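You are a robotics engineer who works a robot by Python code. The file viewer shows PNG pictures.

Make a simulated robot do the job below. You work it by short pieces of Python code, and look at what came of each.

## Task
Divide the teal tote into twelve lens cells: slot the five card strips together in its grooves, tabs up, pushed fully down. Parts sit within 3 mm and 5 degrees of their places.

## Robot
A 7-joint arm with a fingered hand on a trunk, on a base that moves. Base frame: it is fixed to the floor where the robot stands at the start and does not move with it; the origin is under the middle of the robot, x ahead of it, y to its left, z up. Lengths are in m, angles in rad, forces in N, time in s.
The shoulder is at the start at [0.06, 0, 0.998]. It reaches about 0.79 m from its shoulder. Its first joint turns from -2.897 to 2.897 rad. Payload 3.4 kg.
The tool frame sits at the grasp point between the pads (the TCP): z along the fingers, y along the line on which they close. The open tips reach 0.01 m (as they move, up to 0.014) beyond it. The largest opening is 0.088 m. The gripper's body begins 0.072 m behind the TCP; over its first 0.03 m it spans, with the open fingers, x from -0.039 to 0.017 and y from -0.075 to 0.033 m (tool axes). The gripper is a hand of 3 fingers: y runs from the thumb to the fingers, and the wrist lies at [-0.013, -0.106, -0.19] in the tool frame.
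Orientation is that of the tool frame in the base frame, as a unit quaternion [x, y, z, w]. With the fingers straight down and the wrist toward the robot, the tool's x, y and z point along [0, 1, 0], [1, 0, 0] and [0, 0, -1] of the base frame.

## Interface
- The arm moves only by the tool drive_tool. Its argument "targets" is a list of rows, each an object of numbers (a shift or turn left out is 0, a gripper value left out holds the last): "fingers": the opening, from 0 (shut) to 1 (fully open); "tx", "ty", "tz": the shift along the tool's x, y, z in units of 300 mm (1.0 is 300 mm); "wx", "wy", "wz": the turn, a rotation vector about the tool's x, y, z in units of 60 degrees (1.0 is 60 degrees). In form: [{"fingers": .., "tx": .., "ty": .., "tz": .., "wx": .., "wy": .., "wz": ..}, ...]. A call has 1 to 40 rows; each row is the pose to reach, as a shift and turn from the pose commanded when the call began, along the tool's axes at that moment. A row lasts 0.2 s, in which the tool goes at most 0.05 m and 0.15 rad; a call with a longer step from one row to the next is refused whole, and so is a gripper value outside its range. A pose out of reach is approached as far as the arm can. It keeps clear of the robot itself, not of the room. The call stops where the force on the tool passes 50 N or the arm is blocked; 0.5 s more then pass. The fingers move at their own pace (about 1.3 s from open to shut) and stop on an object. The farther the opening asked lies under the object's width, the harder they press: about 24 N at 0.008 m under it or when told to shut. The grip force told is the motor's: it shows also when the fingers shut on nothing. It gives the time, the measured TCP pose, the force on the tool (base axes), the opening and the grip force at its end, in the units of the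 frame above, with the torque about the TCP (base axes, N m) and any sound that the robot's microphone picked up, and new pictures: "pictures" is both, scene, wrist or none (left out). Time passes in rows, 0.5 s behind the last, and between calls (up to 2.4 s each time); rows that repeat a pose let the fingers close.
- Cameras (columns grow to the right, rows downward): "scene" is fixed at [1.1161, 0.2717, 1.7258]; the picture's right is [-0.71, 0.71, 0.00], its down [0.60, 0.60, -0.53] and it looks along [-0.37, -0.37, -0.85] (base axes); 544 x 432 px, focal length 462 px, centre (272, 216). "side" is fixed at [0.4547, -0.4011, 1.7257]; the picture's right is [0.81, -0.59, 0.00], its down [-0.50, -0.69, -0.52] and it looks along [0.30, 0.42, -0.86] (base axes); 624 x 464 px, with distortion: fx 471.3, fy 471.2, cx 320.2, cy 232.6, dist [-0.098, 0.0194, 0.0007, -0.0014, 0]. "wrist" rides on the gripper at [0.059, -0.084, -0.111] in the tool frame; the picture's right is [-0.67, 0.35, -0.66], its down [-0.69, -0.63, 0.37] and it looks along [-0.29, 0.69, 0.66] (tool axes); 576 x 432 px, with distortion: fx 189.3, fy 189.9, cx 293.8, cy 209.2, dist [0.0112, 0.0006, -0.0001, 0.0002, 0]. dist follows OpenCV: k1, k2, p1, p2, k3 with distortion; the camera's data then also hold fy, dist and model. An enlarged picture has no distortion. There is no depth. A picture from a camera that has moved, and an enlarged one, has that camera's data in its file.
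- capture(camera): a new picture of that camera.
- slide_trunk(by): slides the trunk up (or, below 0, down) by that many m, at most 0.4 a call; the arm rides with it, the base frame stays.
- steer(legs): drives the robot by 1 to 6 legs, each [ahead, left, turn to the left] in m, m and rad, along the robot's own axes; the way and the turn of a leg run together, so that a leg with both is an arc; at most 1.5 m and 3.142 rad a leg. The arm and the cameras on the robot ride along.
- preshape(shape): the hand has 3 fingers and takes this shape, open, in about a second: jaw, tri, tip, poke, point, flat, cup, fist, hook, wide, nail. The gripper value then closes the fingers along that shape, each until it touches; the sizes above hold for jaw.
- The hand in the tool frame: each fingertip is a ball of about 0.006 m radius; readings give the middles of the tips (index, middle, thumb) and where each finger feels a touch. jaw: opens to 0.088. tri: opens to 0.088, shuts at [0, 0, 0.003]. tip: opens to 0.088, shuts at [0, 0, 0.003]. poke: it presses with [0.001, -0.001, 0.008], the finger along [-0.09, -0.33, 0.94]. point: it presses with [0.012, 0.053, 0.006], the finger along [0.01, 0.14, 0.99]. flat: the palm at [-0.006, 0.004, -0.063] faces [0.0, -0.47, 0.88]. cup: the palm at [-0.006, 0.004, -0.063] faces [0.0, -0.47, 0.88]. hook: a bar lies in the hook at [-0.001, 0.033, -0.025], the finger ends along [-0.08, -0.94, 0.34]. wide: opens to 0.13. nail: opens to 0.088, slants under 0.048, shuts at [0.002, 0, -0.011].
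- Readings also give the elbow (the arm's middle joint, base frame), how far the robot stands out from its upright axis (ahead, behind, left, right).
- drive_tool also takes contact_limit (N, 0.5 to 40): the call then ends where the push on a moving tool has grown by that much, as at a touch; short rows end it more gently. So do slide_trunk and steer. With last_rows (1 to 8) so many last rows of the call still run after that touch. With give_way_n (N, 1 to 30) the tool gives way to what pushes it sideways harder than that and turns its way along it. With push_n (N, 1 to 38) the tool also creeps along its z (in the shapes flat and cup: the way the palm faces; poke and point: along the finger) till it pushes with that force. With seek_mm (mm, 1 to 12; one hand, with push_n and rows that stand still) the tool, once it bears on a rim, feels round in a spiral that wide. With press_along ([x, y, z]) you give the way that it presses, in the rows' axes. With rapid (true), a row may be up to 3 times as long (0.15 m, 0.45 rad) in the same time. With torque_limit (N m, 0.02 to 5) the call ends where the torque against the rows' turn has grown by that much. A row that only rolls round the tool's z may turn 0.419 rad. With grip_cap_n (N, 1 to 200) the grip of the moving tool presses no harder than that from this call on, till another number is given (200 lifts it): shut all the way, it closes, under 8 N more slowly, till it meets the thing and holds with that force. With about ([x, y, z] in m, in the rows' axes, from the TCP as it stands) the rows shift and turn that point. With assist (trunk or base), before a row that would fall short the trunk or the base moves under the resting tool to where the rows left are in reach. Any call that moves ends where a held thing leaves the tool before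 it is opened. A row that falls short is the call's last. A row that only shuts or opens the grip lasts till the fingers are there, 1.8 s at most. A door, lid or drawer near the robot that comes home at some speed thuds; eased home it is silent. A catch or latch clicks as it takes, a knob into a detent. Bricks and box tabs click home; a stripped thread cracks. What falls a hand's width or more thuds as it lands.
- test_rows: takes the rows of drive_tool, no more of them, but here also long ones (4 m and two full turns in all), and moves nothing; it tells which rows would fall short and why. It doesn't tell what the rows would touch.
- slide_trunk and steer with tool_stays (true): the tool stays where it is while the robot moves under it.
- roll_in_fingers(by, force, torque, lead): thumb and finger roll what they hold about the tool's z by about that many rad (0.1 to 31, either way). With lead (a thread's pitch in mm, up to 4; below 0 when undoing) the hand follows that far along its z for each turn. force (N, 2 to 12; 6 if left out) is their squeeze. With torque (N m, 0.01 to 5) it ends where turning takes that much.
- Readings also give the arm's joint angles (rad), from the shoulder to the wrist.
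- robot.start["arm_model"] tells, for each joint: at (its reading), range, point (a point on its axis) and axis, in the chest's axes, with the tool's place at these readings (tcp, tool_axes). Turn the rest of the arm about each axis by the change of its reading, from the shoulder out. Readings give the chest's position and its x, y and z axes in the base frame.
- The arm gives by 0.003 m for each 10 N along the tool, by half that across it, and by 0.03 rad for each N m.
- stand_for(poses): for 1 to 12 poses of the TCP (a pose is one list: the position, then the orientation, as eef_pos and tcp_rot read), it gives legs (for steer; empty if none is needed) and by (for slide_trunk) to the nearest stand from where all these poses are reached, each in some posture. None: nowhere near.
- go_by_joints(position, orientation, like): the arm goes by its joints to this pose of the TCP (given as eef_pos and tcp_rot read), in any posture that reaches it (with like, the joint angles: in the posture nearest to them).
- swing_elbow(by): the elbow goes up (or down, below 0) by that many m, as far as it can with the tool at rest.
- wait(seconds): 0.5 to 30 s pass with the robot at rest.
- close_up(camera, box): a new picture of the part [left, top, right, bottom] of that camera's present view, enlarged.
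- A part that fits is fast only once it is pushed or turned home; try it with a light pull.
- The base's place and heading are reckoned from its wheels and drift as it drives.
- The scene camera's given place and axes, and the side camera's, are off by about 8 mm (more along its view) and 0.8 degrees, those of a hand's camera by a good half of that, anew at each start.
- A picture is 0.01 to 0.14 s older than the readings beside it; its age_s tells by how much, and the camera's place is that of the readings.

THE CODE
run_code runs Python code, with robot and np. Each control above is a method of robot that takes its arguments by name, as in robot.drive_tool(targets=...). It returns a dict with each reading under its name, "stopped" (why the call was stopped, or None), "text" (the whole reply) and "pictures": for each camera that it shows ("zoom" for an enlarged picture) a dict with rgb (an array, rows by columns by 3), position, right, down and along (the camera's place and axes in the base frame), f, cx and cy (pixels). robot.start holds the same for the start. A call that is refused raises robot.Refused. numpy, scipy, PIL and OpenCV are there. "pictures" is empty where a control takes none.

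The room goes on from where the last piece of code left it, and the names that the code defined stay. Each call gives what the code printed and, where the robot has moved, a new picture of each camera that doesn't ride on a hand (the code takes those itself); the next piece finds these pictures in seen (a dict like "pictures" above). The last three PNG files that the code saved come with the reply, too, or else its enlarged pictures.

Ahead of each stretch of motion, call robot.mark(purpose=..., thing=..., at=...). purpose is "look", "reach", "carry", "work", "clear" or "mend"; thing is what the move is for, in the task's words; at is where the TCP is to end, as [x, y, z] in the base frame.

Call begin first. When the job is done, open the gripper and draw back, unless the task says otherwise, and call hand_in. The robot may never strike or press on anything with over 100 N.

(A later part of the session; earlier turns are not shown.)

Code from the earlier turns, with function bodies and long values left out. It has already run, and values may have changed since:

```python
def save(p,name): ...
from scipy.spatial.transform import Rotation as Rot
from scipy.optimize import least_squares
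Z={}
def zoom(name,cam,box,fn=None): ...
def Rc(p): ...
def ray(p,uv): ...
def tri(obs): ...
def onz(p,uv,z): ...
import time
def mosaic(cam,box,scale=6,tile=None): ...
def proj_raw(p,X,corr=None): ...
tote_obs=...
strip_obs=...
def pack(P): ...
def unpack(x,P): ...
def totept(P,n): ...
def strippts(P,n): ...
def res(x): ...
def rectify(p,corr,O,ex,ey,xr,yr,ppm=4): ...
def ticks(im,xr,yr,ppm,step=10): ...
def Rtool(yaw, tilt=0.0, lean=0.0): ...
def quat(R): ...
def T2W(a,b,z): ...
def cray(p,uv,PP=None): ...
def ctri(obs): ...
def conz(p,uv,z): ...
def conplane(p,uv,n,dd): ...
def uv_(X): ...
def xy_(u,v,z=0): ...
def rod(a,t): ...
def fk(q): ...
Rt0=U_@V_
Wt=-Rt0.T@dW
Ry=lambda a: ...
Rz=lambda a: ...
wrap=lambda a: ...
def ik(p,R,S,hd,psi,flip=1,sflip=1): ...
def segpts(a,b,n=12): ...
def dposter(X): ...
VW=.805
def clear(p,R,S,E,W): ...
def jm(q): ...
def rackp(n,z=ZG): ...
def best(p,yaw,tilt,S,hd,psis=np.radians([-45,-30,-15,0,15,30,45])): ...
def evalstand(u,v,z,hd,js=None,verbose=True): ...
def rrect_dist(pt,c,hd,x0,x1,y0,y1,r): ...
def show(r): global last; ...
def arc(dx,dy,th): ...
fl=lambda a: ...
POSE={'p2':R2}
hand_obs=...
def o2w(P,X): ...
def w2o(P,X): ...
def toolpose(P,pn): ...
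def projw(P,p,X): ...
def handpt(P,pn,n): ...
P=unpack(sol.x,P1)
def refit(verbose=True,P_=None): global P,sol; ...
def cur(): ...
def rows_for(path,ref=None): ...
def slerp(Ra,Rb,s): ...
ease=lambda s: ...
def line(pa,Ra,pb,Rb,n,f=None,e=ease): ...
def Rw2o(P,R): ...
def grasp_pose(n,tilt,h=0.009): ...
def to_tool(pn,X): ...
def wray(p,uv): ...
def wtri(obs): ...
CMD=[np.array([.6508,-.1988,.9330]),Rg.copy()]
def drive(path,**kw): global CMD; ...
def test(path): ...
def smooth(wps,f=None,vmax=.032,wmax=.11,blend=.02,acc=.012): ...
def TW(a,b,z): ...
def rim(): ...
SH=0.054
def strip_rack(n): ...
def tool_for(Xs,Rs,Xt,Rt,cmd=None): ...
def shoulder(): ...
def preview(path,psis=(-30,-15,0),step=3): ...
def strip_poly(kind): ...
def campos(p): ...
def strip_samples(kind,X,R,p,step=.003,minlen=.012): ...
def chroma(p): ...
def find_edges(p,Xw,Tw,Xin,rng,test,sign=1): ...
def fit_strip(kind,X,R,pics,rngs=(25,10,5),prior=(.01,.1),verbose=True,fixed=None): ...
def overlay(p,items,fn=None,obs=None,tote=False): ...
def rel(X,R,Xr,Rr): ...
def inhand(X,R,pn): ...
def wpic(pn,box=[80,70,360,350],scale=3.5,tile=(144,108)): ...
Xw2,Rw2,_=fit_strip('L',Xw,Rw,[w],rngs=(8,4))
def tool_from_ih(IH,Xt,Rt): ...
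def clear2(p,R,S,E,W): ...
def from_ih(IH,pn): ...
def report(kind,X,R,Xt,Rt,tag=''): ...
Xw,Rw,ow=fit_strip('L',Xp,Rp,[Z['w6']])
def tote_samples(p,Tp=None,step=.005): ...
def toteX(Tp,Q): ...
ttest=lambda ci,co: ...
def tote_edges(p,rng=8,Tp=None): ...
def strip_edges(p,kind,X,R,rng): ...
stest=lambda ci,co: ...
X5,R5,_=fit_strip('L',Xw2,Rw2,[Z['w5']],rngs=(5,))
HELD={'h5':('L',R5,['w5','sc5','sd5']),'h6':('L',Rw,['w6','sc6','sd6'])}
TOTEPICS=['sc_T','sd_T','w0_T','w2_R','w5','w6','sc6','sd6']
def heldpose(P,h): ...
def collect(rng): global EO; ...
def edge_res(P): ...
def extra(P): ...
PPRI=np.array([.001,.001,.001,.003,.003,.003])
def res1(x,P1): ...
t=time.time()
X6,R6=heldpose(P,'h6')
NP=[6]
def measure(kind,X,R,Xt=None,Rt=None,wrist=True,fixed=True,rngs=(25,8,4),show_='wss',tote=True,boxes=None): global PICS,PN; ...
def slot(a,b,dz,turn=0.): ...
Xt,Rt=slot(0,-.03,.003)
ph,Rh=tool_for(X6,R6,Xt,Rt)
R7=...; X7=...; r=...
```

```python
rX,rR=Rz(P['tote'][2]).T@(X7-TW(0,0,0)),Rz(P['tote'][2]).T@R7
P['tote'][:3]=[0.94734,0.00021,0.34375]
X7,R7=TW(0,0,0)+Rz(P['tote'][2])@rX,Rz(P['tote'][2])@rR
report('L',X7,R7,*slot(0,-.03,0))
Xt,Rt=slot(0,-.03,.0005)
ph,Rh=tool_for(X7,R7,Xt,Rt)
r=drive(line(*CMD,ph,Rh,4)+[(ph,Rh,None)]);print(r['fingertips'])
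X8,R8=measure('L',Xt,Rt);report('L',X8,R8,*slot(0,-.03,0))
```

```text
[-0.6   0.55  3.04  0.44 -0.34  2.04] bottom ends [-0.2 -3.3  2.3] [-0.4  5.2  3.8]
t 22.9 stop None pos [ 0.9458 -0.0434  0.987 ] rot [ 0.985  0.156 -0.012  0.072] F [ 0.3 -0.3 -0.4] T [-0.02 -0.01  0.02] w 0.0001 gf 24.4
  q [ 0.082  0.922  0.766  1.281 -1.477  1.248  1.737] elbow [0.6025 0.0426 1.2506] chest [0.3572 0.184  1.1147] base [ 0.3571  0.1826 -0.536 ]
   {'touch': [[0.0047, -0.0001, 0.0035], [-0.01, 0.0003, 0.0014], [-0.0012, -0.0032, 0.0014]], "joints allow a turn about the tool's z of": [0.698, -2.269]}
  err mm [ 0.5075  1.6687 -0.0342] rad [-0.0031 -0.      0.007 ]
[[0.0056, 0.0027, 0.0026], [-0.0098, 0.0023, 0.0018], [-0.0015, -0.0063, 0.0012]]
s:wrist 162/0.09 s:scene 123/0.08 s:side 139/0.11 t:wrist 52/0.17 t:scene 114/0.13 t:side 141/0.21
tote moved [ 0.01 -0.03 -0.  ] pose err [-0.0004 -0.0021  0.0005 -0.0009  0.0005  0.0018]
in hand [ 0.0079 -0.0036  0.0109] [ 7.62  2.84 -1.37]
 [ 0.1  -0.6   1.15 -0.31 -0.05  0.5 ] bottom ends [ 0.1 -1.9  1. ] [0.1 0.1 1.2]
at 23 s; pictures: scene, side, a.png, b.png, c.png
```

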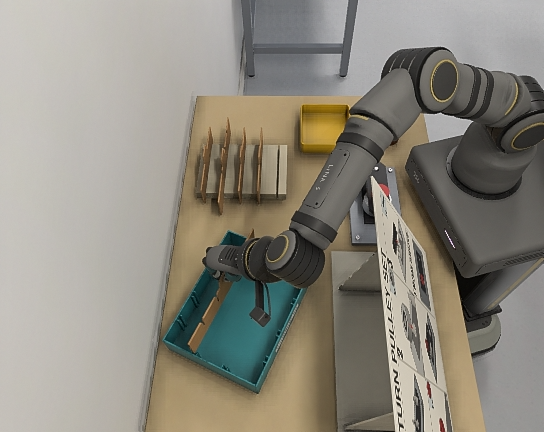

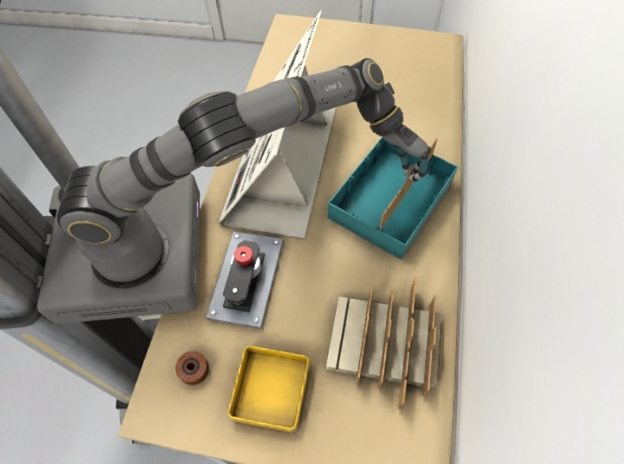

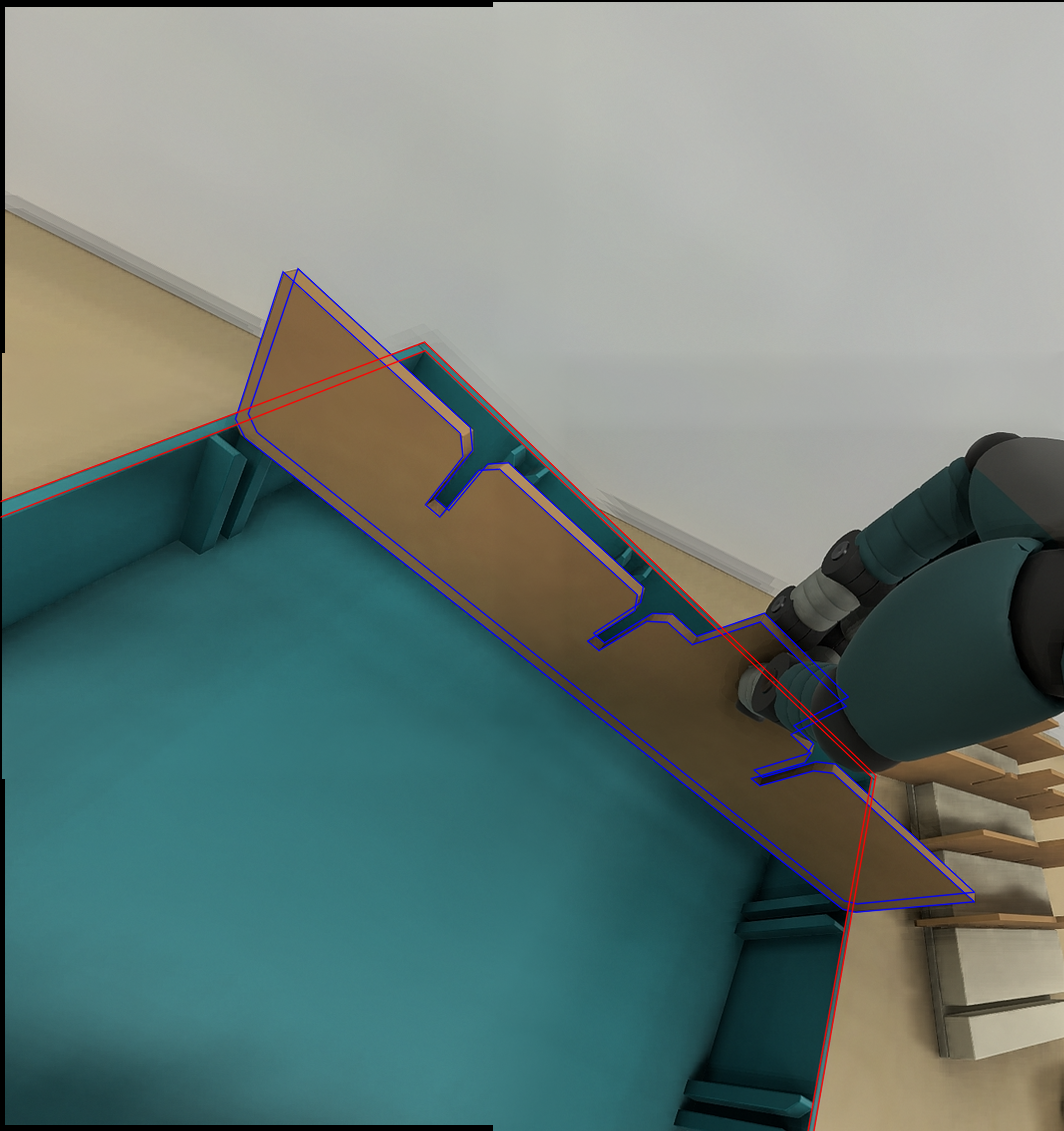

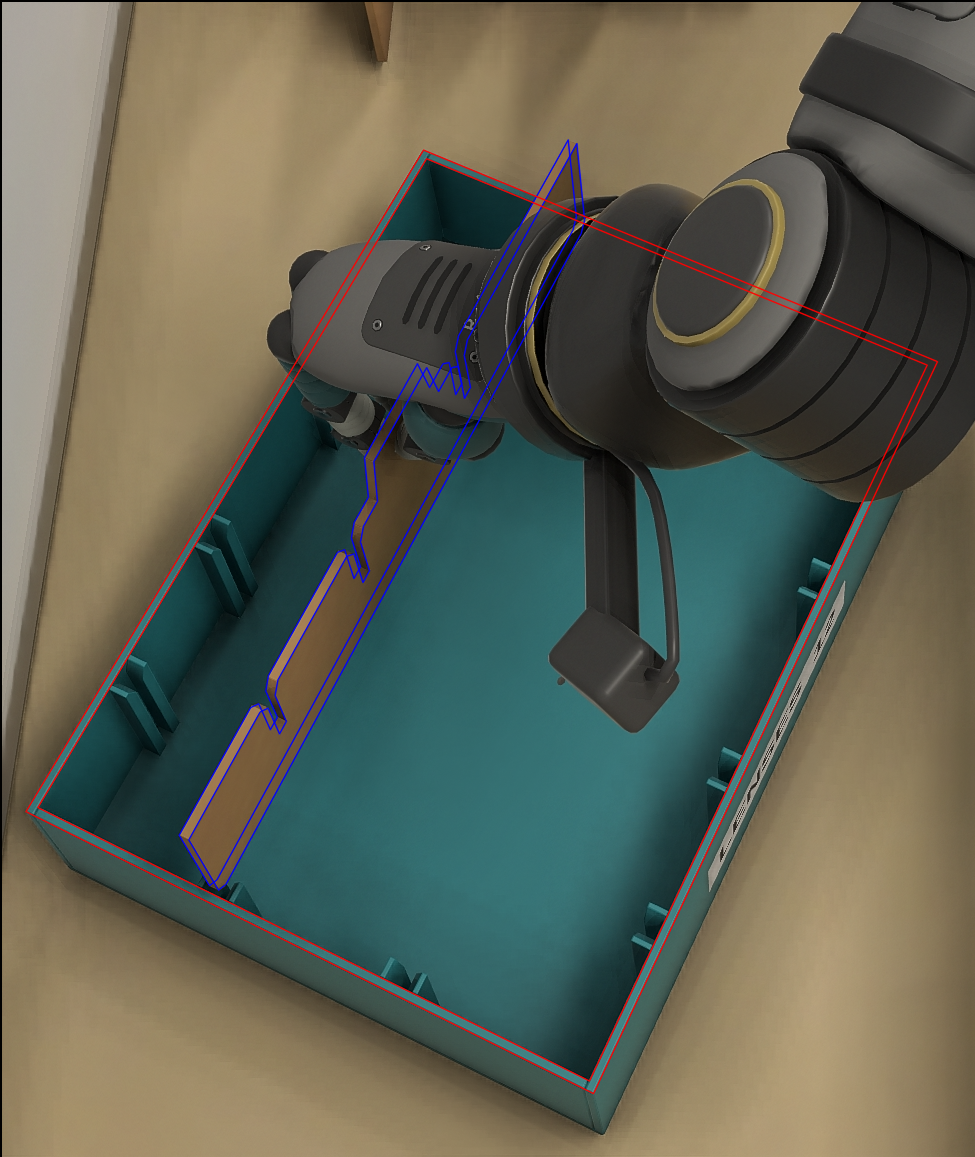

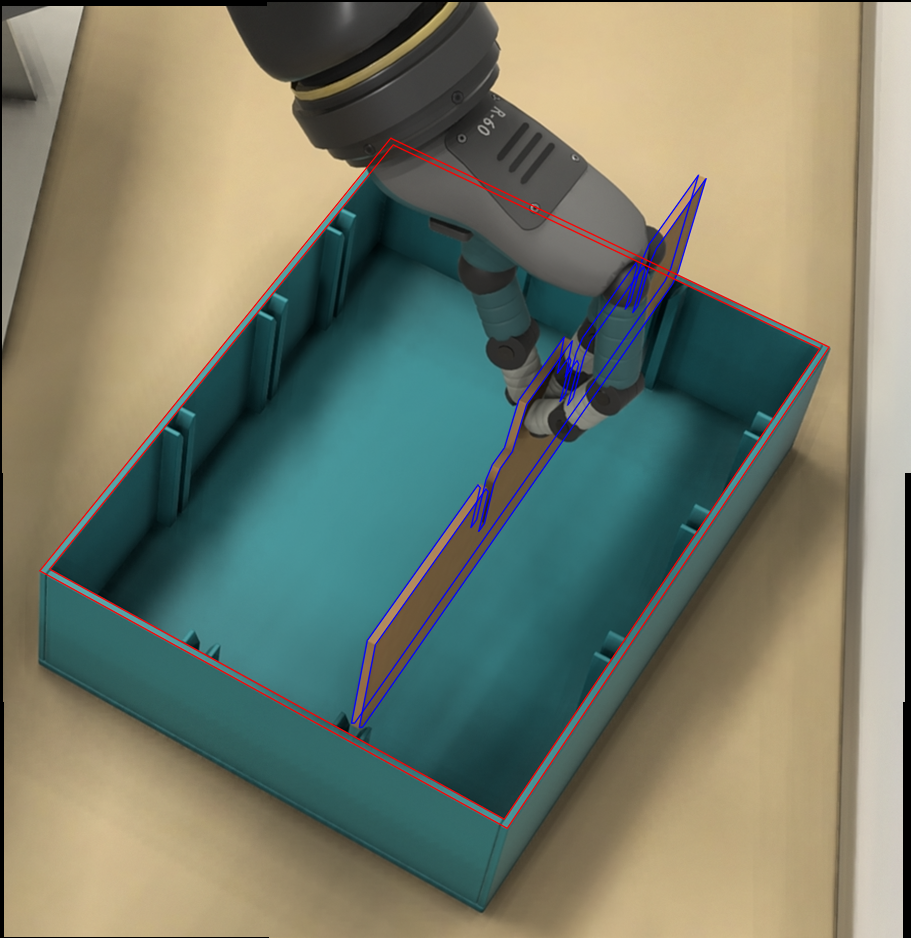

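```python
e1=Rz(P['tote'][2])[:,0]
def onplane(p,uv,n,X0):
    o,d=wray(p,uv);return o+d*((X0-o)@n)/(d@n)
def W2T(X): return Rz(P['tote'][2]).T@(X-TW(0,0,rim()))*1000
print('floor',W2T(onplane(Z['sc_T'],(444,110),e1,TW(-.12,0,0))),W2T(onplane(Z['w6'],(249,541),e1,TW(.114,0,0))),W2T(onplane(Z['w6'],(22,646),e1,TW(.114,0,0))),W2T(onplane(Z['sd_T'],(488,210),e1,TW(.114,0,0))))
def psi_now():
    S,hd=shoulder();p,R=cur();W=p+R@Wt;n=(W-S)/np.linalg.norm(W-S);up=np.array([0,0,1.])-n*n[2];up/=np.linalg.norm(up);e=np.array(last['elbow'])-S
    return np.arctan2(e@np.cross(up,n),e@up)
print(np.degrees(psi_now()))
S,hd=shoulder()
p,R=tool_for(X8,R8,*slot(0,-.03,-.057))
for psi in (-45,-35,-25):
    q,E,W=ik(p,R,S,hd,np.radians(psi));print(psi,clear2(p,R,S,E,W).round(3),q.round(2))
```

```text
floor [-120.      -89.1433  -53.963 ] [114.     -25.67   -57.6995] [114.      27.0687 -55.9714] [114.      35.3362 -55.4126]
-34.81578875334958
-45 [0.048 0.123 0.207 0.227 0.167] [ 0.15  1.11  0.91  1.29 -1.7   1.3   1.83]
-35 [0.052 0.123 0.207 0.227 0.167] [ 0.06  1.03  0.73  1.29 -1.56  1.21  1.84]
-25 [0.053 0.123 0.207 0.227 0.167] [-0.05  0.96  0.54  1.29 -1.41  1.11  1.83]
at 23 s; pictures: none, as the robot has not moved
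```

```python
def insert_path(X,R,a,b,turn=0.,z0=-.001,z1=-.060,step=.005):
    zs=np.r_[np.arange(z0,z1,-step),z1]
    return [tool_for(X,R,*slot(a,b,z,turn))+(None,) for z in zs]
path=insert_path(X8,R8,0,-.03,z0=0.)
robot.mark(purpose='work',thing='first long card strip into the tote grooves',at=fl(path[-1][0]))
r=drive(path,contact_limit=8)
X9,R9=measure('L',*slot(0,-.03,-.056),rngs=(15,6,4));report('L',X9,R9,*slot(0,-.03,0))
```

```text
t 25.8 stop None pos [ 0.944  -0.0432  0.9299] rot [ 0.986  0.15  -0.015  0.069] F [ 1.6 -1.2  7.8] T [-0.01 -0.01 -0.03] w 0.0001 gf 24.4
  q [ 0.056  1.031  0.723  1.283 -1.55   1.206  1.838] elbow [0.6187 0.0406 1.2282] chest [0.3557 0.1835 1.1157] base [ 0.3571  0.1826 -0.536 ]
   {'touch': [[0.0047, -0.0012, 0.0035], [-0.0101, -0.0011, 0.0014], [-0.0009, -0.0042, 0.0017]], "joints allow a turn about the tool's z of": [0.698, -2.269]}
  err mm [-1.0074  1.3533  4.0168] rad [-0.003   0.0034  0.003 ]
s:wrist 136/0.06 s:scene 98/0.08 s:side 59/0.09 t:wrist 66/0.07 t:scene 126/0.15 t:side 124/0.12
tote moved [-0.13 -0.05  0.01] pose err [ 0.0004 -0.0019 -0.0024 -0.0012 -0.0006 -0.0015]
in hand [ 0.0079 -0.0037  0.0079] [ 6.49  2.93 -1.73]
 [ -0.44   0.5  -55.91  -1.08   0.08  -0.03] bottom ends [ -0.5  -0.4 -55.7] [ -0.5  -0.6 -56.1]
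at 26 s; pictures: scene, side, a.png, b.png, c.png
```

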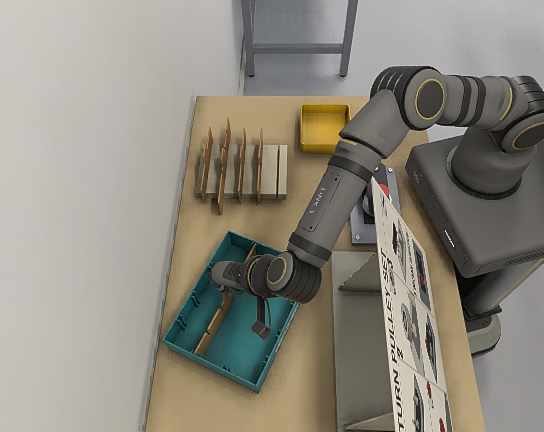

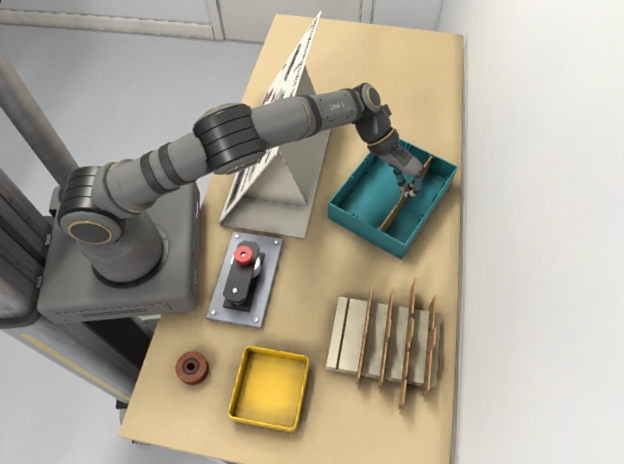

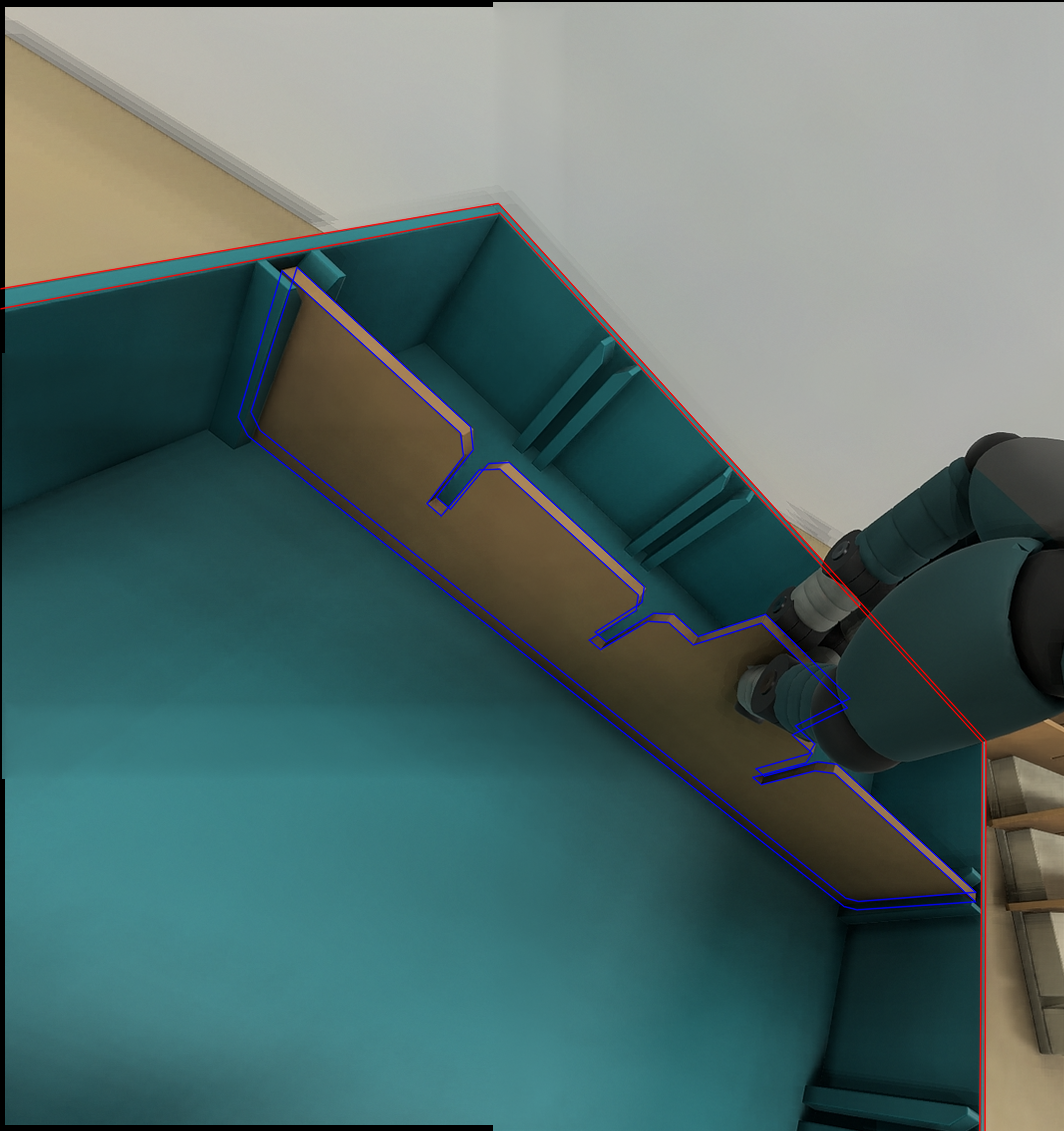

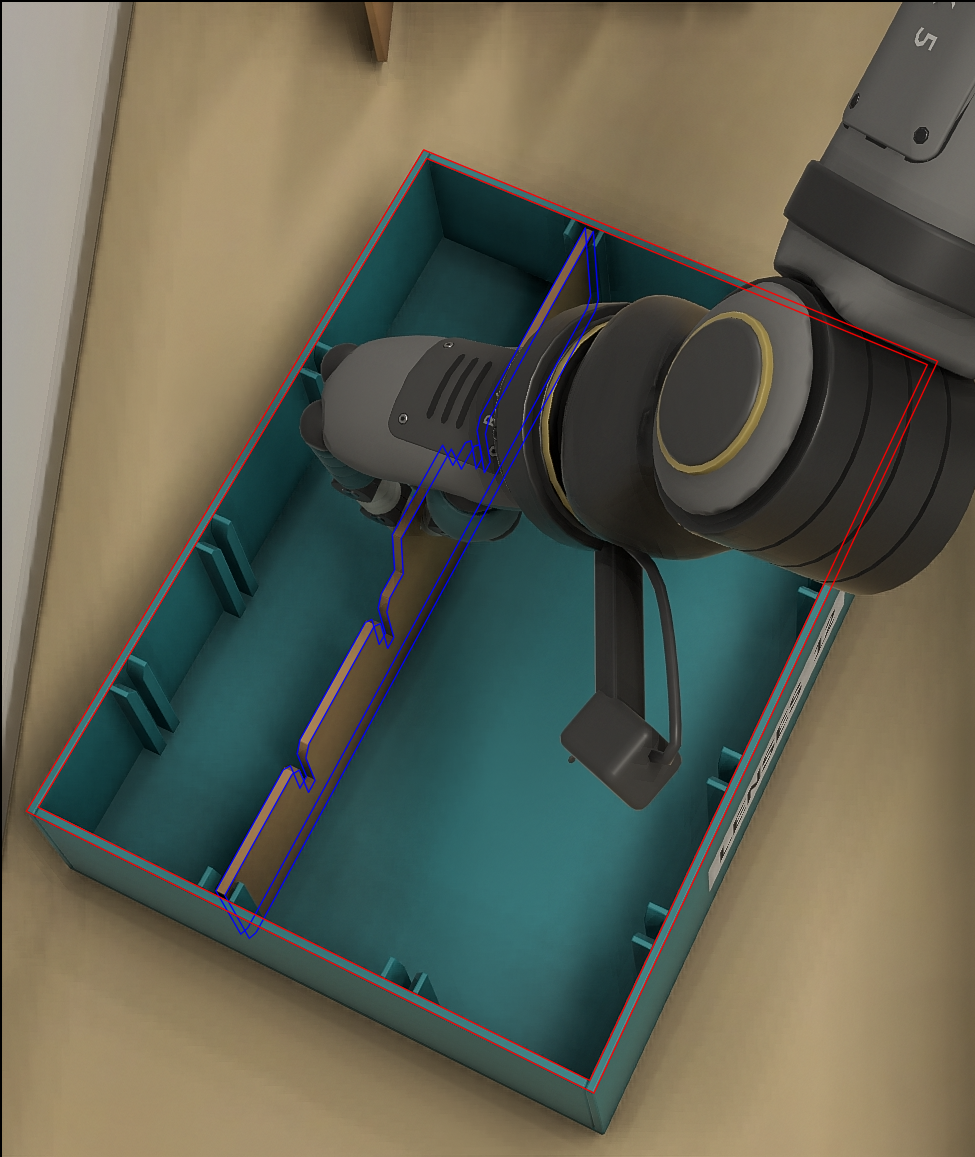

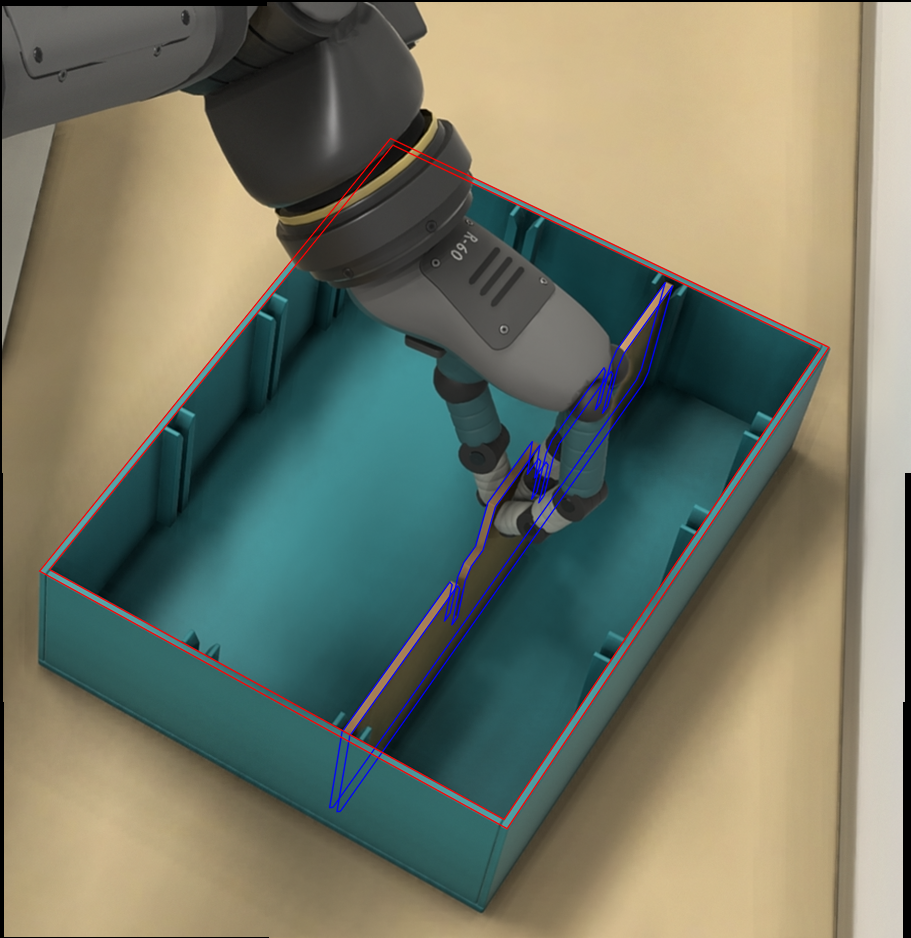

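```python
PLACED={'L1':('L',X9,R9)}
def chest(): return np.array([.3565,.183,1.115]),Rz(-.536)
def fkw(q):
    p,R,pts,axs=fk(q);c,Rb=chest();return c+Rb@p,Rb@R,c+pts@Rb.T,axs@Rb.T
def simarm(q,path,Wd=None,sub=4,start=None):
    q=np.array(q,float);out=[];pa,Ra=fkw(q)[:2];Wi=np.diag(1/np.array(Wd if Wd is not None else np.ones(7)))
    for pb,Rb,_ in path:
        for s in np.linspace(0,1,sub+1)[1:]:
            pt,Rt=pa+s*(pb-pa),slerp(Ra,Rb,s)
            for it in range(2):
                p,R,pts,axs=fkw(q);J=np.r_[np.cross(axs,p-pts).T,axs.T];e=np.r_[pt-p,Rot.from_matrix(Rt@R.T).as_rotvec()]
                q=q+Wi@J.T@np.linalg.solve(J@Wi@J.T+1e-6*np.eye(6),e)
        out.append(q.copy());pa,Ra=pb,Rb
    return np.array(out)
pq=lambda n:(np.array(POSE[n]['eef_pos']),Rot.from_quat(POSE[n]['tcp_rot']).as_matrix())
for a,b in (('p2','p3'),('p4','p5'),('p5','p6'),('p6',PN)):
    wp=[pq(a),pq(b)] if a!='p5' else [pq(a),(np.r_[pq(b)[0][:2],1.03],pq(b)[1]),pq(b)]
    print(a,b,simarm(POSE[a]['joint angles'],smooth(wp))[-1].round(2),np.array(POSE[b]['joint angles']))
```

```text
p2 p3 [ 1.23  0.44  0.83  2.2  -1.72  0.23  1.34] [ 1.203  0.422  0.789  2.201 -1.707  0.206  1.34 ]
p4 p5 [ 1.86  0.34  1.52  2.14 -0.83  0.42  0.47] [ 1.833  0.319  1.484  2.136 -0.785  0.41   0.44 ]
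p5 p6 [ 0.15  0.87  0.82  1.37 -1.49  1.19  1.71] [ 0.145  0.866  0.803  1.37  -1.48   1.176  1.712]
p6 p11 [ 0.05  1.02  0.72  1.29 -1.54  1.21  1.84] [ 0.056  1.031  0.723  1.283 -1.55   1.206  1.838]
at 26 s; pictures: none, as the robot has not moved
```

```python
def evalpath(q,path,strip=None,verbose=False):
    Q=simarm(q,path);worst=np.full(8,9.);c,Rb=chest();S=c+Rb@[.0608,0,0];dq=np.abs(np.diff(np.r_[[q],Q],axis=0)).max()
    for qq in Q:
        p,R,pts,_=fkw(qq);cl=clear2(p,R,S,pts[3],pts[5]);v=np.r_[cl,jm(qq).min(),abs(qq[5]),9]
        if strip is not None:
            kind,IH=strip;poly=strip_poly(kind);X=o2w(P,p+(IH[0]+np.c_[poly[:,0],0*poly[:,0],poly[:,1]]@IH[1].T)@R.T)
            v[7]=min(dposter(X).min(),VW-((X[:,0]-X[:,1])/2**.5).max())
        worst=np.minimum(worst,v)
        if verbose: print(uv_(o2w(P,p)[0]).round(3),qq.round(2),v.round(3))
    print('  n',len(path),'end q',Q[-1].round(2),'min[fore,wrist,cam|wall wrist,cam|joint,q6,strip]',worst.round(3),'dq',round(dq,2));return Q
def ih_nominal(n,tilt,roll=0.,pitch=0.,yaw=0.,flip=False):
    pg,Rg=grasp_pose(n,tilt);X,R=strip_rack(n);Xo,Ro=w2o(P,X)[0],Rw2o(P,R)
    D=Rot.from_rotvec(Ro@np.radians([roll,pitch,yaw])).as_matrix();Xo=pg+D@(Xo-pg);Ro=D@Ro
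    if flip: Ro=Ro@Rz(np.pi)
    return Rg.T@(Xo-pg),Rg.T@Ro
def to_rack(n,tilt,f=.15,h=.009):
    pg,Rg=grasp_pose(n,tilt,h);p0,R0_=CMD
    return smooth([(p0,R0_),(p0+[0,0,.06],R0_),(pg+[0,0,.06],Rg),(pg,Rg)],f=f,blend=.025)
def L2_carry(p0,R0_,IH,dz=.008,lift=.1):
    ph,Rh=tool_from_ih(IH,*slot(0,.03,dz));pu=np.r_[p0[:2],p0[2]+lift];pe=np.r_[ph[:2],max(ph[2]+.03,pu[2]-.005)]
    wps=[(p0,R0_),(pu,R0_)];D=Rz(-np.radians(156.5))@Rh
    for s,(u,v) in ((.12,(.40,.655)),(.5,(.51,.615)),(.85,(.61,.625))):
        wps.append((w2o(P,xy_(u,v,pu[2]+s*(pe[2]-pu[2])))[0],Rz(np.radians(156.5)*s)@slerp(R0_,D,s)))
    return smooth(wps+[(pe,Rh),(ph,Rh)],blend=.02,vmax=.035,wmax=.125)
qn=np.array(last['joint angles'])
for tilt in (-20,-28,-35):
    print('tilt',tilt);pa=to_rack('L2',tilt);Q=evalpath(qn,pa)
    for roll in (0,8):
        IH=ih_nominal('L2',tilt,roll=roll,flip=True);pc=L2_carry(*pa[-1][:2],IH);pc2=line(*pc[-1][:2],*tool_from_ih(IH,*slot(0,.03,-.058)),6)
        evalpath(Q[-1],pc+pc2,('L',IH))
```

```text
tilt -20
  n 16 end q [ 0.81  0.79  0.7   1.66 -1.59  0.64  1.03] min[fore,wrist,cam|wall wrist,cam|joint,q6,strip] [0.054 0.121 0.186 0.187 0.164 0.76  0.644 9.   ] dq 0.13
  n 35 end q [ 0.32  1.58  1.56  0.7  -0.85  1.6  -2.17] min[fore,wrist,cam|wall wrist,cam|joint,q6,strip] [0.095 0.17  0.102 0.094 0.131 0.267 0.392 0.059] dq 0.24
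  n 35 end q [ 0.07  1.61  1.64  0.19 -0.84  1.83 -2.31] min[fore,wrist,cam|wall wrist,cam|joint,q6,strip] [ 0.022  0.169  0.104  0.075  0.124 -0.08   0.344  0.059] dq 0.95
tilt -28
  n 16 end q [ 0.71  0.8   0.65  1.65 -1.67  0.75  1.08] min[fore,wrist,cam|wall wrist,cam|joint,q6,strip] [0.054 0.121 0.187 0.187 0.164 0.758 0.754 9.   ] dq 0.1
  n 35 end q [ 0.47  1.61  1.6   0.91 -0.84  1.47 -2.2 ] min[fore,wrist,cam|wall wrist,cam|joint,q6,strip] [0.125 0.144 0.095 0.105 0.136 0.422 0.223 0.058] dq 0.2
  n 35 end q [ 0.37  1.66  1.66  0.68 -0.79  1.61 -2.25] min[fore,wrist,cam|wall wrist,cam|joint,q6,strip] [0.114 0.143 0.097 0.084 0.128 0.305 0.156 0.058] dq 0.25
tilt -35
  n 16 end q [ 0.63  0.82  0.6   1.64 -1.73  0.85  1.1 ] min[fore,wrist,cam|wall wrist,cam|joint,q6,strip] [0.054 0.121 0.188 0.186 0.163 0.756 0.854 9.   ] dq 0.09
  n 35 end q [ 0.39  1.19  0.78  1.04 -3.   -1.23  0.47] min[fore,wrist,cam|wall wrist,cam|joint,q6,strip] [ 0.12   0.12   0.092  0.114  0.139 -0.142  0.012  0.058] dq 0.21
  n 35 end q [ 0.42  1.38  1.    0.86 -3.18 -1.38  0.59] min[fore,wrist,cam|wall wrist,cam|joint,q6,strip] [ 0.12   0.12   0.094  0.094  0.133 -0.321  0.019  0.058] dq 0.34
at 26 s; pictures: none, as the robot has not moved
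```

```python
def L2_carry(p0,R0_,IH,dz=.008,lift=.1,mid=.0,wp=((.12,.40,.655),(.5,.51,.615),(.85,.61,.625)),lean=0.):
    ph,Rh=tool_from_ih(IH,*slot(0,.03,dz));pu=np.r_[p0[:2],p0[2]+lift];pe=np.r_[ph[:2],max(ph[2]+.03,p0[2]+.095)]
    wps=[(p0,R0_),(pu,R0_)];D=Rz(-np.radians(156.5))@Rh
    for s,u,v in wp:
        b=np.sin(np.pi*s);R=Rz(np.radians(156.5)*s)@slerp(R0_,D,s)
        if lean:
            h=R@Rt0.T[:,2];ax=np.cross(h,[0,0,-1.]);R=Rot.from_rotvec(ax/np.linalg.norm(ax)*np.radians(lean)*b).as_matrix()@R
        wps.append((w2o(P,xy_(u,v,pu[2]+s*(pe[2]-pu[2])+mid*b))[0],R))
    return smooth(wps+[(pe,Rh),(ph,Rh)],blend=.02,vmax=.035,wmax=.125)
def psi_of(q):
    p,R,pts,_=fkw(q);S=pts[1];n=(pts[5]-S)/np.linalg.norm(pts[5]-S);up=np.array([0,0,1.])-n*n[2];up/=np.linalg.norm(up);e=pts[3]-S
    return round(np.degrees(np.arctan2(e@np.cross(up,n),e@up)))
for tilt in (-26,-30):
    pa=to_rack('L2',tilt);q1=simarm(qn,pa)[-1];print('tilt',tilt,psi_of(q1))
    IH=ih_nominal('L2',tilt,roll=7,flip=True)
    for kw in (dict(),dict(mid=.05),dict(wp=((.1,.47,.66),(.45,.61,.64),(.8,.66,.635))),dict(wp=((.1,.47,.66),(.45,.61,.64),(.8,.66,.635)),mid=.03),dict(wp=((.1,.47,.66),(.45,.61,.64),(.8,.66,.635)),mid=.04,lean=10),dict(mid=.05,lean=15)):
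        pc=L2_carry(*pa[-1][:2],IH,**kw);pc2=line(*pc[-1][:2],*tool_from_ih(IH,*slot(0,.03,-.058)),6)
        print(kw);Q=evalpath(q1,pc+pc2,('L',IH));print('    psi',psi_of(Q[-1]))
```

```text
tilt -26 -26
{}
  n 35 end q [ 0.34  1.64  1.64  0.65 -0.8   1.63 -2.24] min[fore,wrist,cam|wall wrist,cam|joint,q6,strip] [0.107 0.15  0.098 0.083 0.127 0.279 0.219 0.058] dq 0.26
    psi -95
{'mid': 0.05}
  n 35 end q [ 0.34  1.63  1.61  0.65 -0.77  1.62 -2.25] min[fore,wrist,cam|wall wrist,cam|joint,q6,strip] [0.107 0.163 0.095 0.083 0.127 0.284 0.304 0.058] dq 0.25
    psi -93
{'wp': ((0.1, 0.47, 0.66), (0.45, 0.61, 0.64), (0.8, 0.66, 0.635))}
  n 37 end q [ 0.34  1.65  1.66  0.65 -0.82  1.63 -2.24] min[fore,wrist,cam|wall wrist,cam|joint,q6,strip] [0.1   0.1   0.061 0.083 0.127 0.273 0.328 0.038] dq 0.23
    psi -97
{'wp': ((0.1, 0.47, 0.66), (0.45, 0.61, 0.64), (0.8, 0.66, 0.635)), 'mid': 0.03}
  n 37 end q [ 0.34  1.65  1.66  0.65 -0.81  1.63 -2.24] min[fore,wrist,cam|wall wrist,cam|joint,q6,strip] [0.106 0.116 0.055 0.083 0.127 0.274 0.389 0.038] dq 0.21
    psi -96
{'wp': ((0.1, 0.47, 0.66), (0.45, 0.61, 0.64), (0.8, 0.66, 0.635)), 'mid': 0.04, 'lean': 10}
  n 37 end q [ 0.34  1.64  1.62  0.65 -0.78  1.62 -2.25] min[fore,wrist,cam|wall wrist,cam|joint,q6,strip] [0.107 0.137 0.068 0.083 0.127 0.28  0.629 0.04 ] dq 0.2
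    psi -94
{'mid': 0.05, 'lean': 15}
  n 35 end q [ 0.34  1.62  1.57  0.65 -0.73  1.61 -2.26] min[fore,wrist,cam|wall wrist,cam|joint,q6,strip] [0.107 0.18  0.101 0.083 0.127 0.292 0.57  0.06 ] dq 0.24
    psi -91
tilt -30 -25
{}
  n 35 end q [ 0.42  1.67  1.67  0.77 -0.8   1.56 -2.25] min[fore,wrist,cam|wall wrist,cam|joint,q6,strip] [0.124 0.137 0.096 0.089 0.13  0.358 0.104 0.058] dq 0.25
    psi -97
{'mid': 0.05}
  n 35 end q [ 0.43  1.65  1.62  0.77 -0.75  1.55 -2.27] min[fore,wrist,cam|wall wrist,cam|joint,q6,strip] [0.124 0.15  0.09  0.089 0.13  0.37  0.207 0.058] dq 0.3
    psi -94
{'wp': ((0.1, 0.47, 0.66), (0.45, 0.61, 0.64), (0.8, 0.66, 0.635))}
  n 37 end q [ 0.42  1.68  1.68  0.77 -0.81  1.56 -2.25] min[fore,wrist,cam|wall wrist,cam|joint,q6,strip] [0.089 0.089 0.061 0.089 0.13  0.354 0.243 0.038] dq 0.27
    psi -98
{'wp': ((0.1, 0.47, 0.66), (0.45, 0.61, 0.64), (0.8, 0.66, 0.635)), 'mid': 0.03}
  n 37 end q [ 0.42  1.68  1.67  0.77 -0.81  1.56 -2.25] min[fore,wrist,cam|wall wrist,cam|joint,q6,strip] [0.106 0.106 0.051 0.089 0.13  0.355 0.316 0.038] dq 0.22
    psi -98
{'wp': ((0.1, 0.47, 0.66), (0.45, 0.61, 0.64), (0.8, 0.66, 0.635)), 'mid': 0.04, 'lean': 10}
  n 37 end q [ 0.42  1.66  1.64  0.77 -0.77  1.55 -2.26] min[fore,wrist,cam|wall wrist,cam|joint,q6,strip] [0.124 0.128 0.062 0.089 0.13  0.364 0.59  0.04 ] dq 0.17
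    psi -95
{'mid': 0.05, 'lean': 15}
  n 35 end q [ 0.43  1.63  1.57  0.77 -0.71  1.54 -2.28] min[fore,wrist,cam|wall wrist,cam|joint,q6,strip] [0.125 0.169 0.095 0.089 0.13  0.38  0.514 0.06 ] dq 0.21
    psi -92
at 26 s; pictures: none, as the robot has not moved
```

```python
def release_rows(f=.15,up=.003):
    p0,R0_=CMD;return [(p0+[0,0,up],R0_,f),(p0+[0,0,up],R0_,f)]
def to_rack(n,tilt,f=.15,h=.009,up=.003,via=None):
    pg,Rg=grasp_pose(n,tilt,h);p0,R0_=CMD;p0=p0+[0,0,up]
    return release_rows(f,up)+smooth([(p0,R0_),(p0+[0,0,.06],R0_)]+(via or [])+[(pg+[0,0,.065],Rg),(pg,Rg)],f=f,blend=.025,acc=.009)+[(pg,Rg,f)]
def run(path,**kw):
    t=robot.test_rows(targets=rows_for(path,ref=CMD))
    assert 'every row is in reach' in t['text'],t['text']
    return drive(path,**kw)
path=to_rack('L2',-29);Q=evalpath(qn,path)
robot.mark(purpose='clear',thing='first long card strip',at=fl(path[1][0]))
r=run(path[:2])
robot.mark(purpose='reach',thing='second long card strip',at=fl(path[-1][0]))
r=run(path[2:]);print(r['fingertips'])
def at_rack(n,flip=False):
    NP[0]+=1;pn=f'p{NP[0]}';POSE[pn]=last;P[pn]=np.zeros(6)
    w=wpic(pn,box=[60,60,380,400],scale=3,tile=(192,144));a=mosaic('scene',[190,105,296,222],scale=8);b=mosaic('side',[320,262,448,414],scale=6)
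    X,R=strip_rack(n)
    if n=='L2': R=R@Rz(np.pi)
    for p,fn in zip((w,a,b),('a.png','b.png','c.png')): overlay(p,[(n[0],X,R)],fn)
    print('tab centre in tool',to_tool(pn,strippts(P,n)[2:].mean(0)))
    global PICS,PN;PICS=[w,a,b];PN=pn
at_rack('L2')
```

```text
n 20 end q [ 0.7   0.8   0.65  1.65 -1.68  0.77  1.08] min[fore,wrist,cam|wall wrist,cam|joint,q6,strip] [0.052 0.121 0.186 0.186 0.164 0.759 0.77  9.   ] dq 0.1
t 26.8 stop None pos [ 0.9436 -0.0421  0.9266] rot [ 0.986  0.151 -0.015  0.068] F [ 0.1 -0.4  0.1] T [ 0.01  0.   -0.02] w 0.008 gf 0.0
  q [ 0.058  1.03   0.721  1.286 -1.548  1.203  1.84 ] elbow [0.617  0.0382 1.225 ] chest [0.3562 0.1836 1.1138] base [ 0.3571  0.1826 -0.536 ]
   {"joints allow a turn about the tool's z of": [0.698, -2.269]}
  err mm [-1.4074  2.4533 -2.2832] rad [-0.001   0.0038  0.005 ]
t 31.1 stop None pos [ 0.7449 -0.2775  0.9323] rot [ 0.901  0.353 -0.233  0.091] F [-0.9  0.1  1. ] T [ 0.01  0.03 -0.01] w 0.0157 gf 0.1
  q [ 0.7    0.805  0.642  1.646 -1.682  0.766  1.077] elbow [ 0.4955 -0.0384  1.277 ] chest [0.3566 0.182  1.1161] base [ 0.3571  0.1826 -0.536 ]
   {"joints allow a turn about the tool's z of": [1.745, -1.571]}
  err mm [-0.0714 -0.4427  0.4046] rad [0.0005 0.0002 0.0052]
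[[0.0049, 0.0131, 0.003], [-0.009, 0.0121, 0.0034], [0.0003, -0.0142, 0.0013]]
tab centre in tool [[-0.0068 -0.0007 -0.0081]]
at 31 s; pictures: scene, side, a.png, b.png, c.png
```

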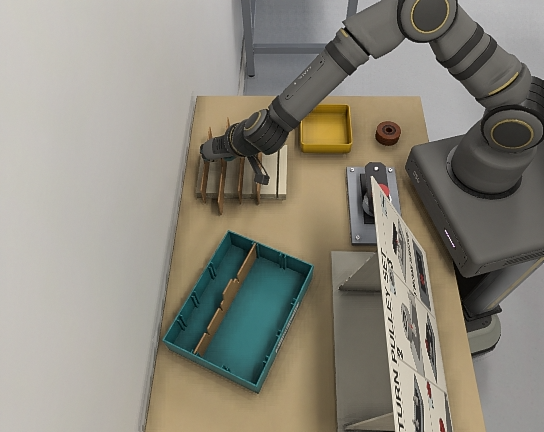

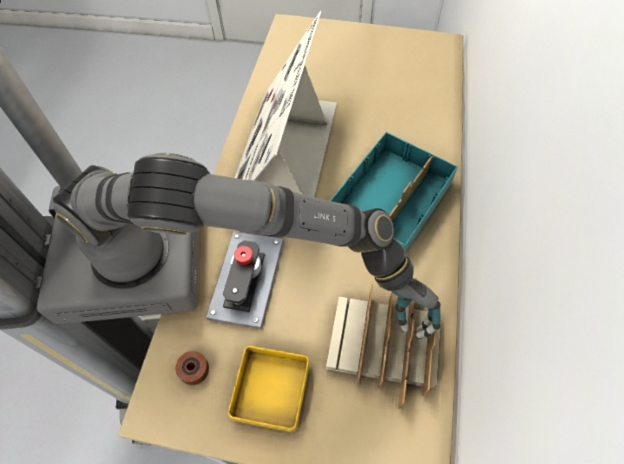

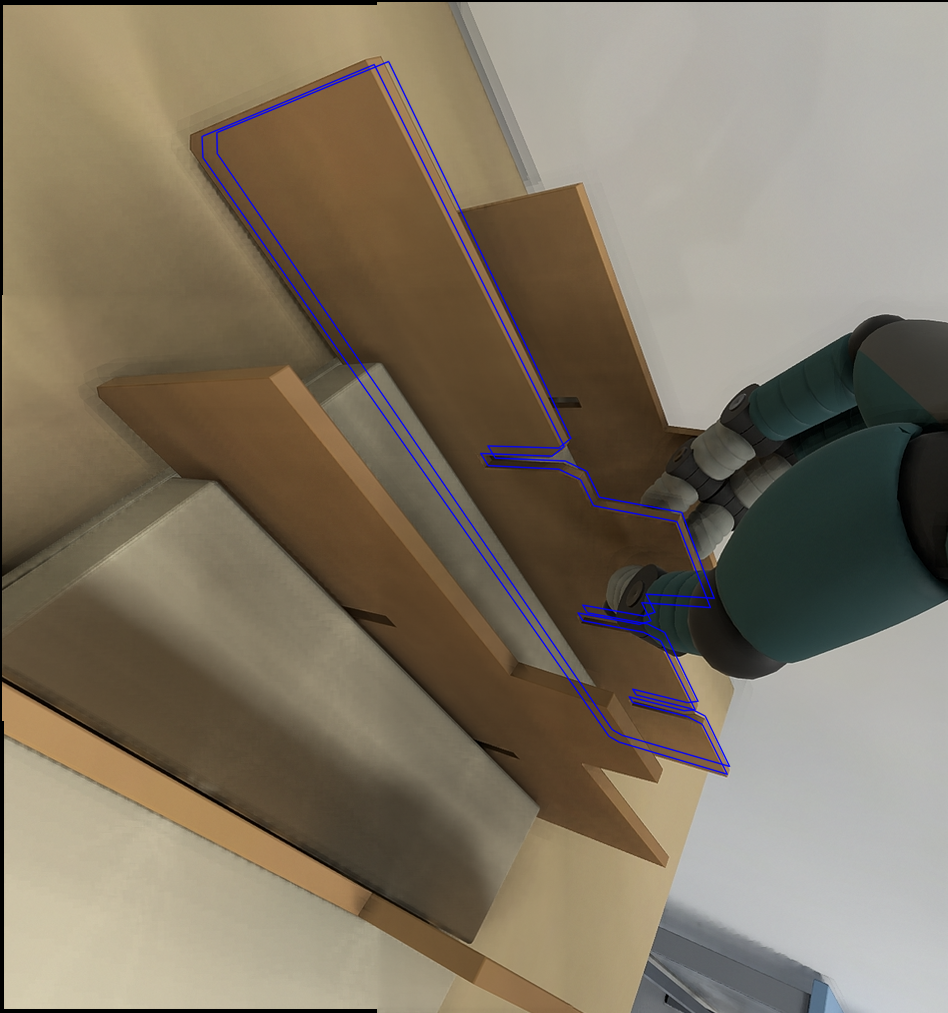

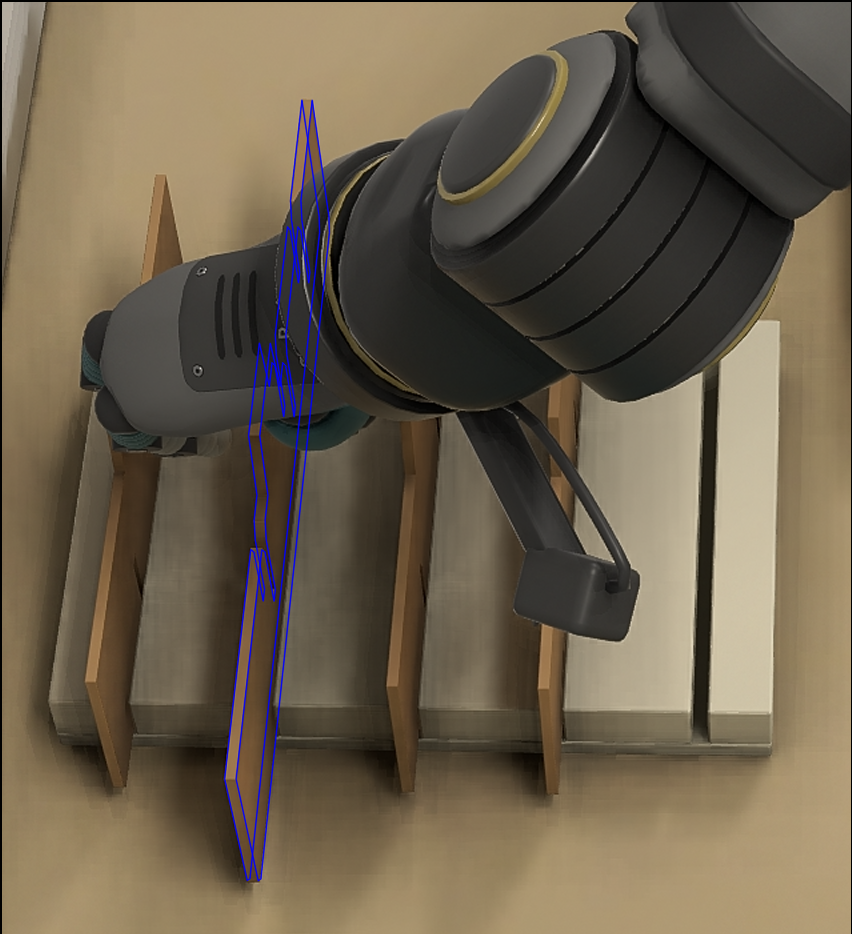

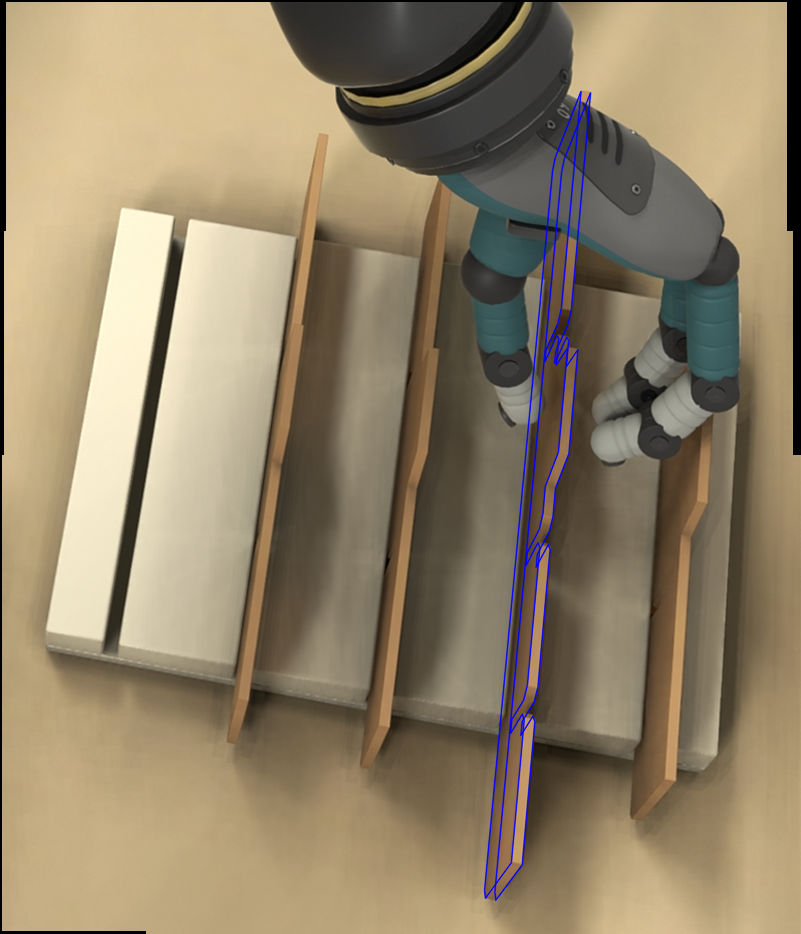

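```python
def rack_in_tool(n):
    X,R=strip_rack(n)
    if n=='L2': R=R@Rz(np.pi)
    Xw,Rw,_=fit_strip(n[0],X,R,[PICS[0]],rngs=(15,6,4),prior=(.002,.01));ih=inhand(Xw,Rw,PN)
    print('in tool',ih[0],'normal',ih[1][:,1]);c=-.0075 if n[0]=='L' else 0
    y=(ih[0]+ih[1]@[c,0,.009]);print('grip point in tool',y);return y
y=rack_in_tool('L2')
p0,R0_=CMD;pg=p0+R0_@np.array([0,np.clip(y[1]+.0008,-.002,.002),0])
r=drive([(pg,R0_,.06),(pg,R0_,0.),(pg,R0_,0.)],grip_cap_n=13);print(r['fingertips'])
at_rack('L2');y=rack_in_tool('L2')
```

```text
wrist: n=67 med=0.05
in tool [-0.0024 -0.0023  0.0137] normal [-0.0042  1.      0.0015]
grip point in tool [-0.0002 -0.0022  0.0022]
t 32.6 stop None pos [ 0.7447 -0.2762  0.9327] rot [ 0.901  0.353 -0.233  0.091] F [-0.2 -0.2  0.3] T [ 0.01  0.02 -0.02] w 0.0024 gf 13.2
  q [ 0.702  0.799  0.642  1.653 -1.682  0.766  1.08 ] elbow [ 0.4934 -0.0381  1.2771] chest [0.3566 0.182  1.1161] base [ 0.3571  0.1826 -0.536 ]
   {'mean force': [0.07, -0.14, 0.04], 'touch': [[0.0063, 0.0, 0.0018], [-0.0073, -0.0003, 0.0032], [0.0013, -0.0024, 0.0029]], "joints allow a turn about the tool's z of": [1.745, -1.571]}
  err mm [ 0.6917 -0.1944  0.8046] rad [0.0005 0.0002 0.0052]
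[[0.0065, 0.0029, 0.0018], [-0.0075, 0.003, 0.0028], [0.0016, -0.0073, 0.0017]]
tab centre in tool [[-0.0072  0.0004 -0.0074]]
 wrist: n=51 med=0.06
in tool [-0.0013 -0.0005  0.0153] normal [-0.0144  0.9999 -0.0009]
grip point in tool [ 0.0009 -0.0004  0.0038]
at 33 s; pictures: scene, side, a.png, b.png, c.png
```

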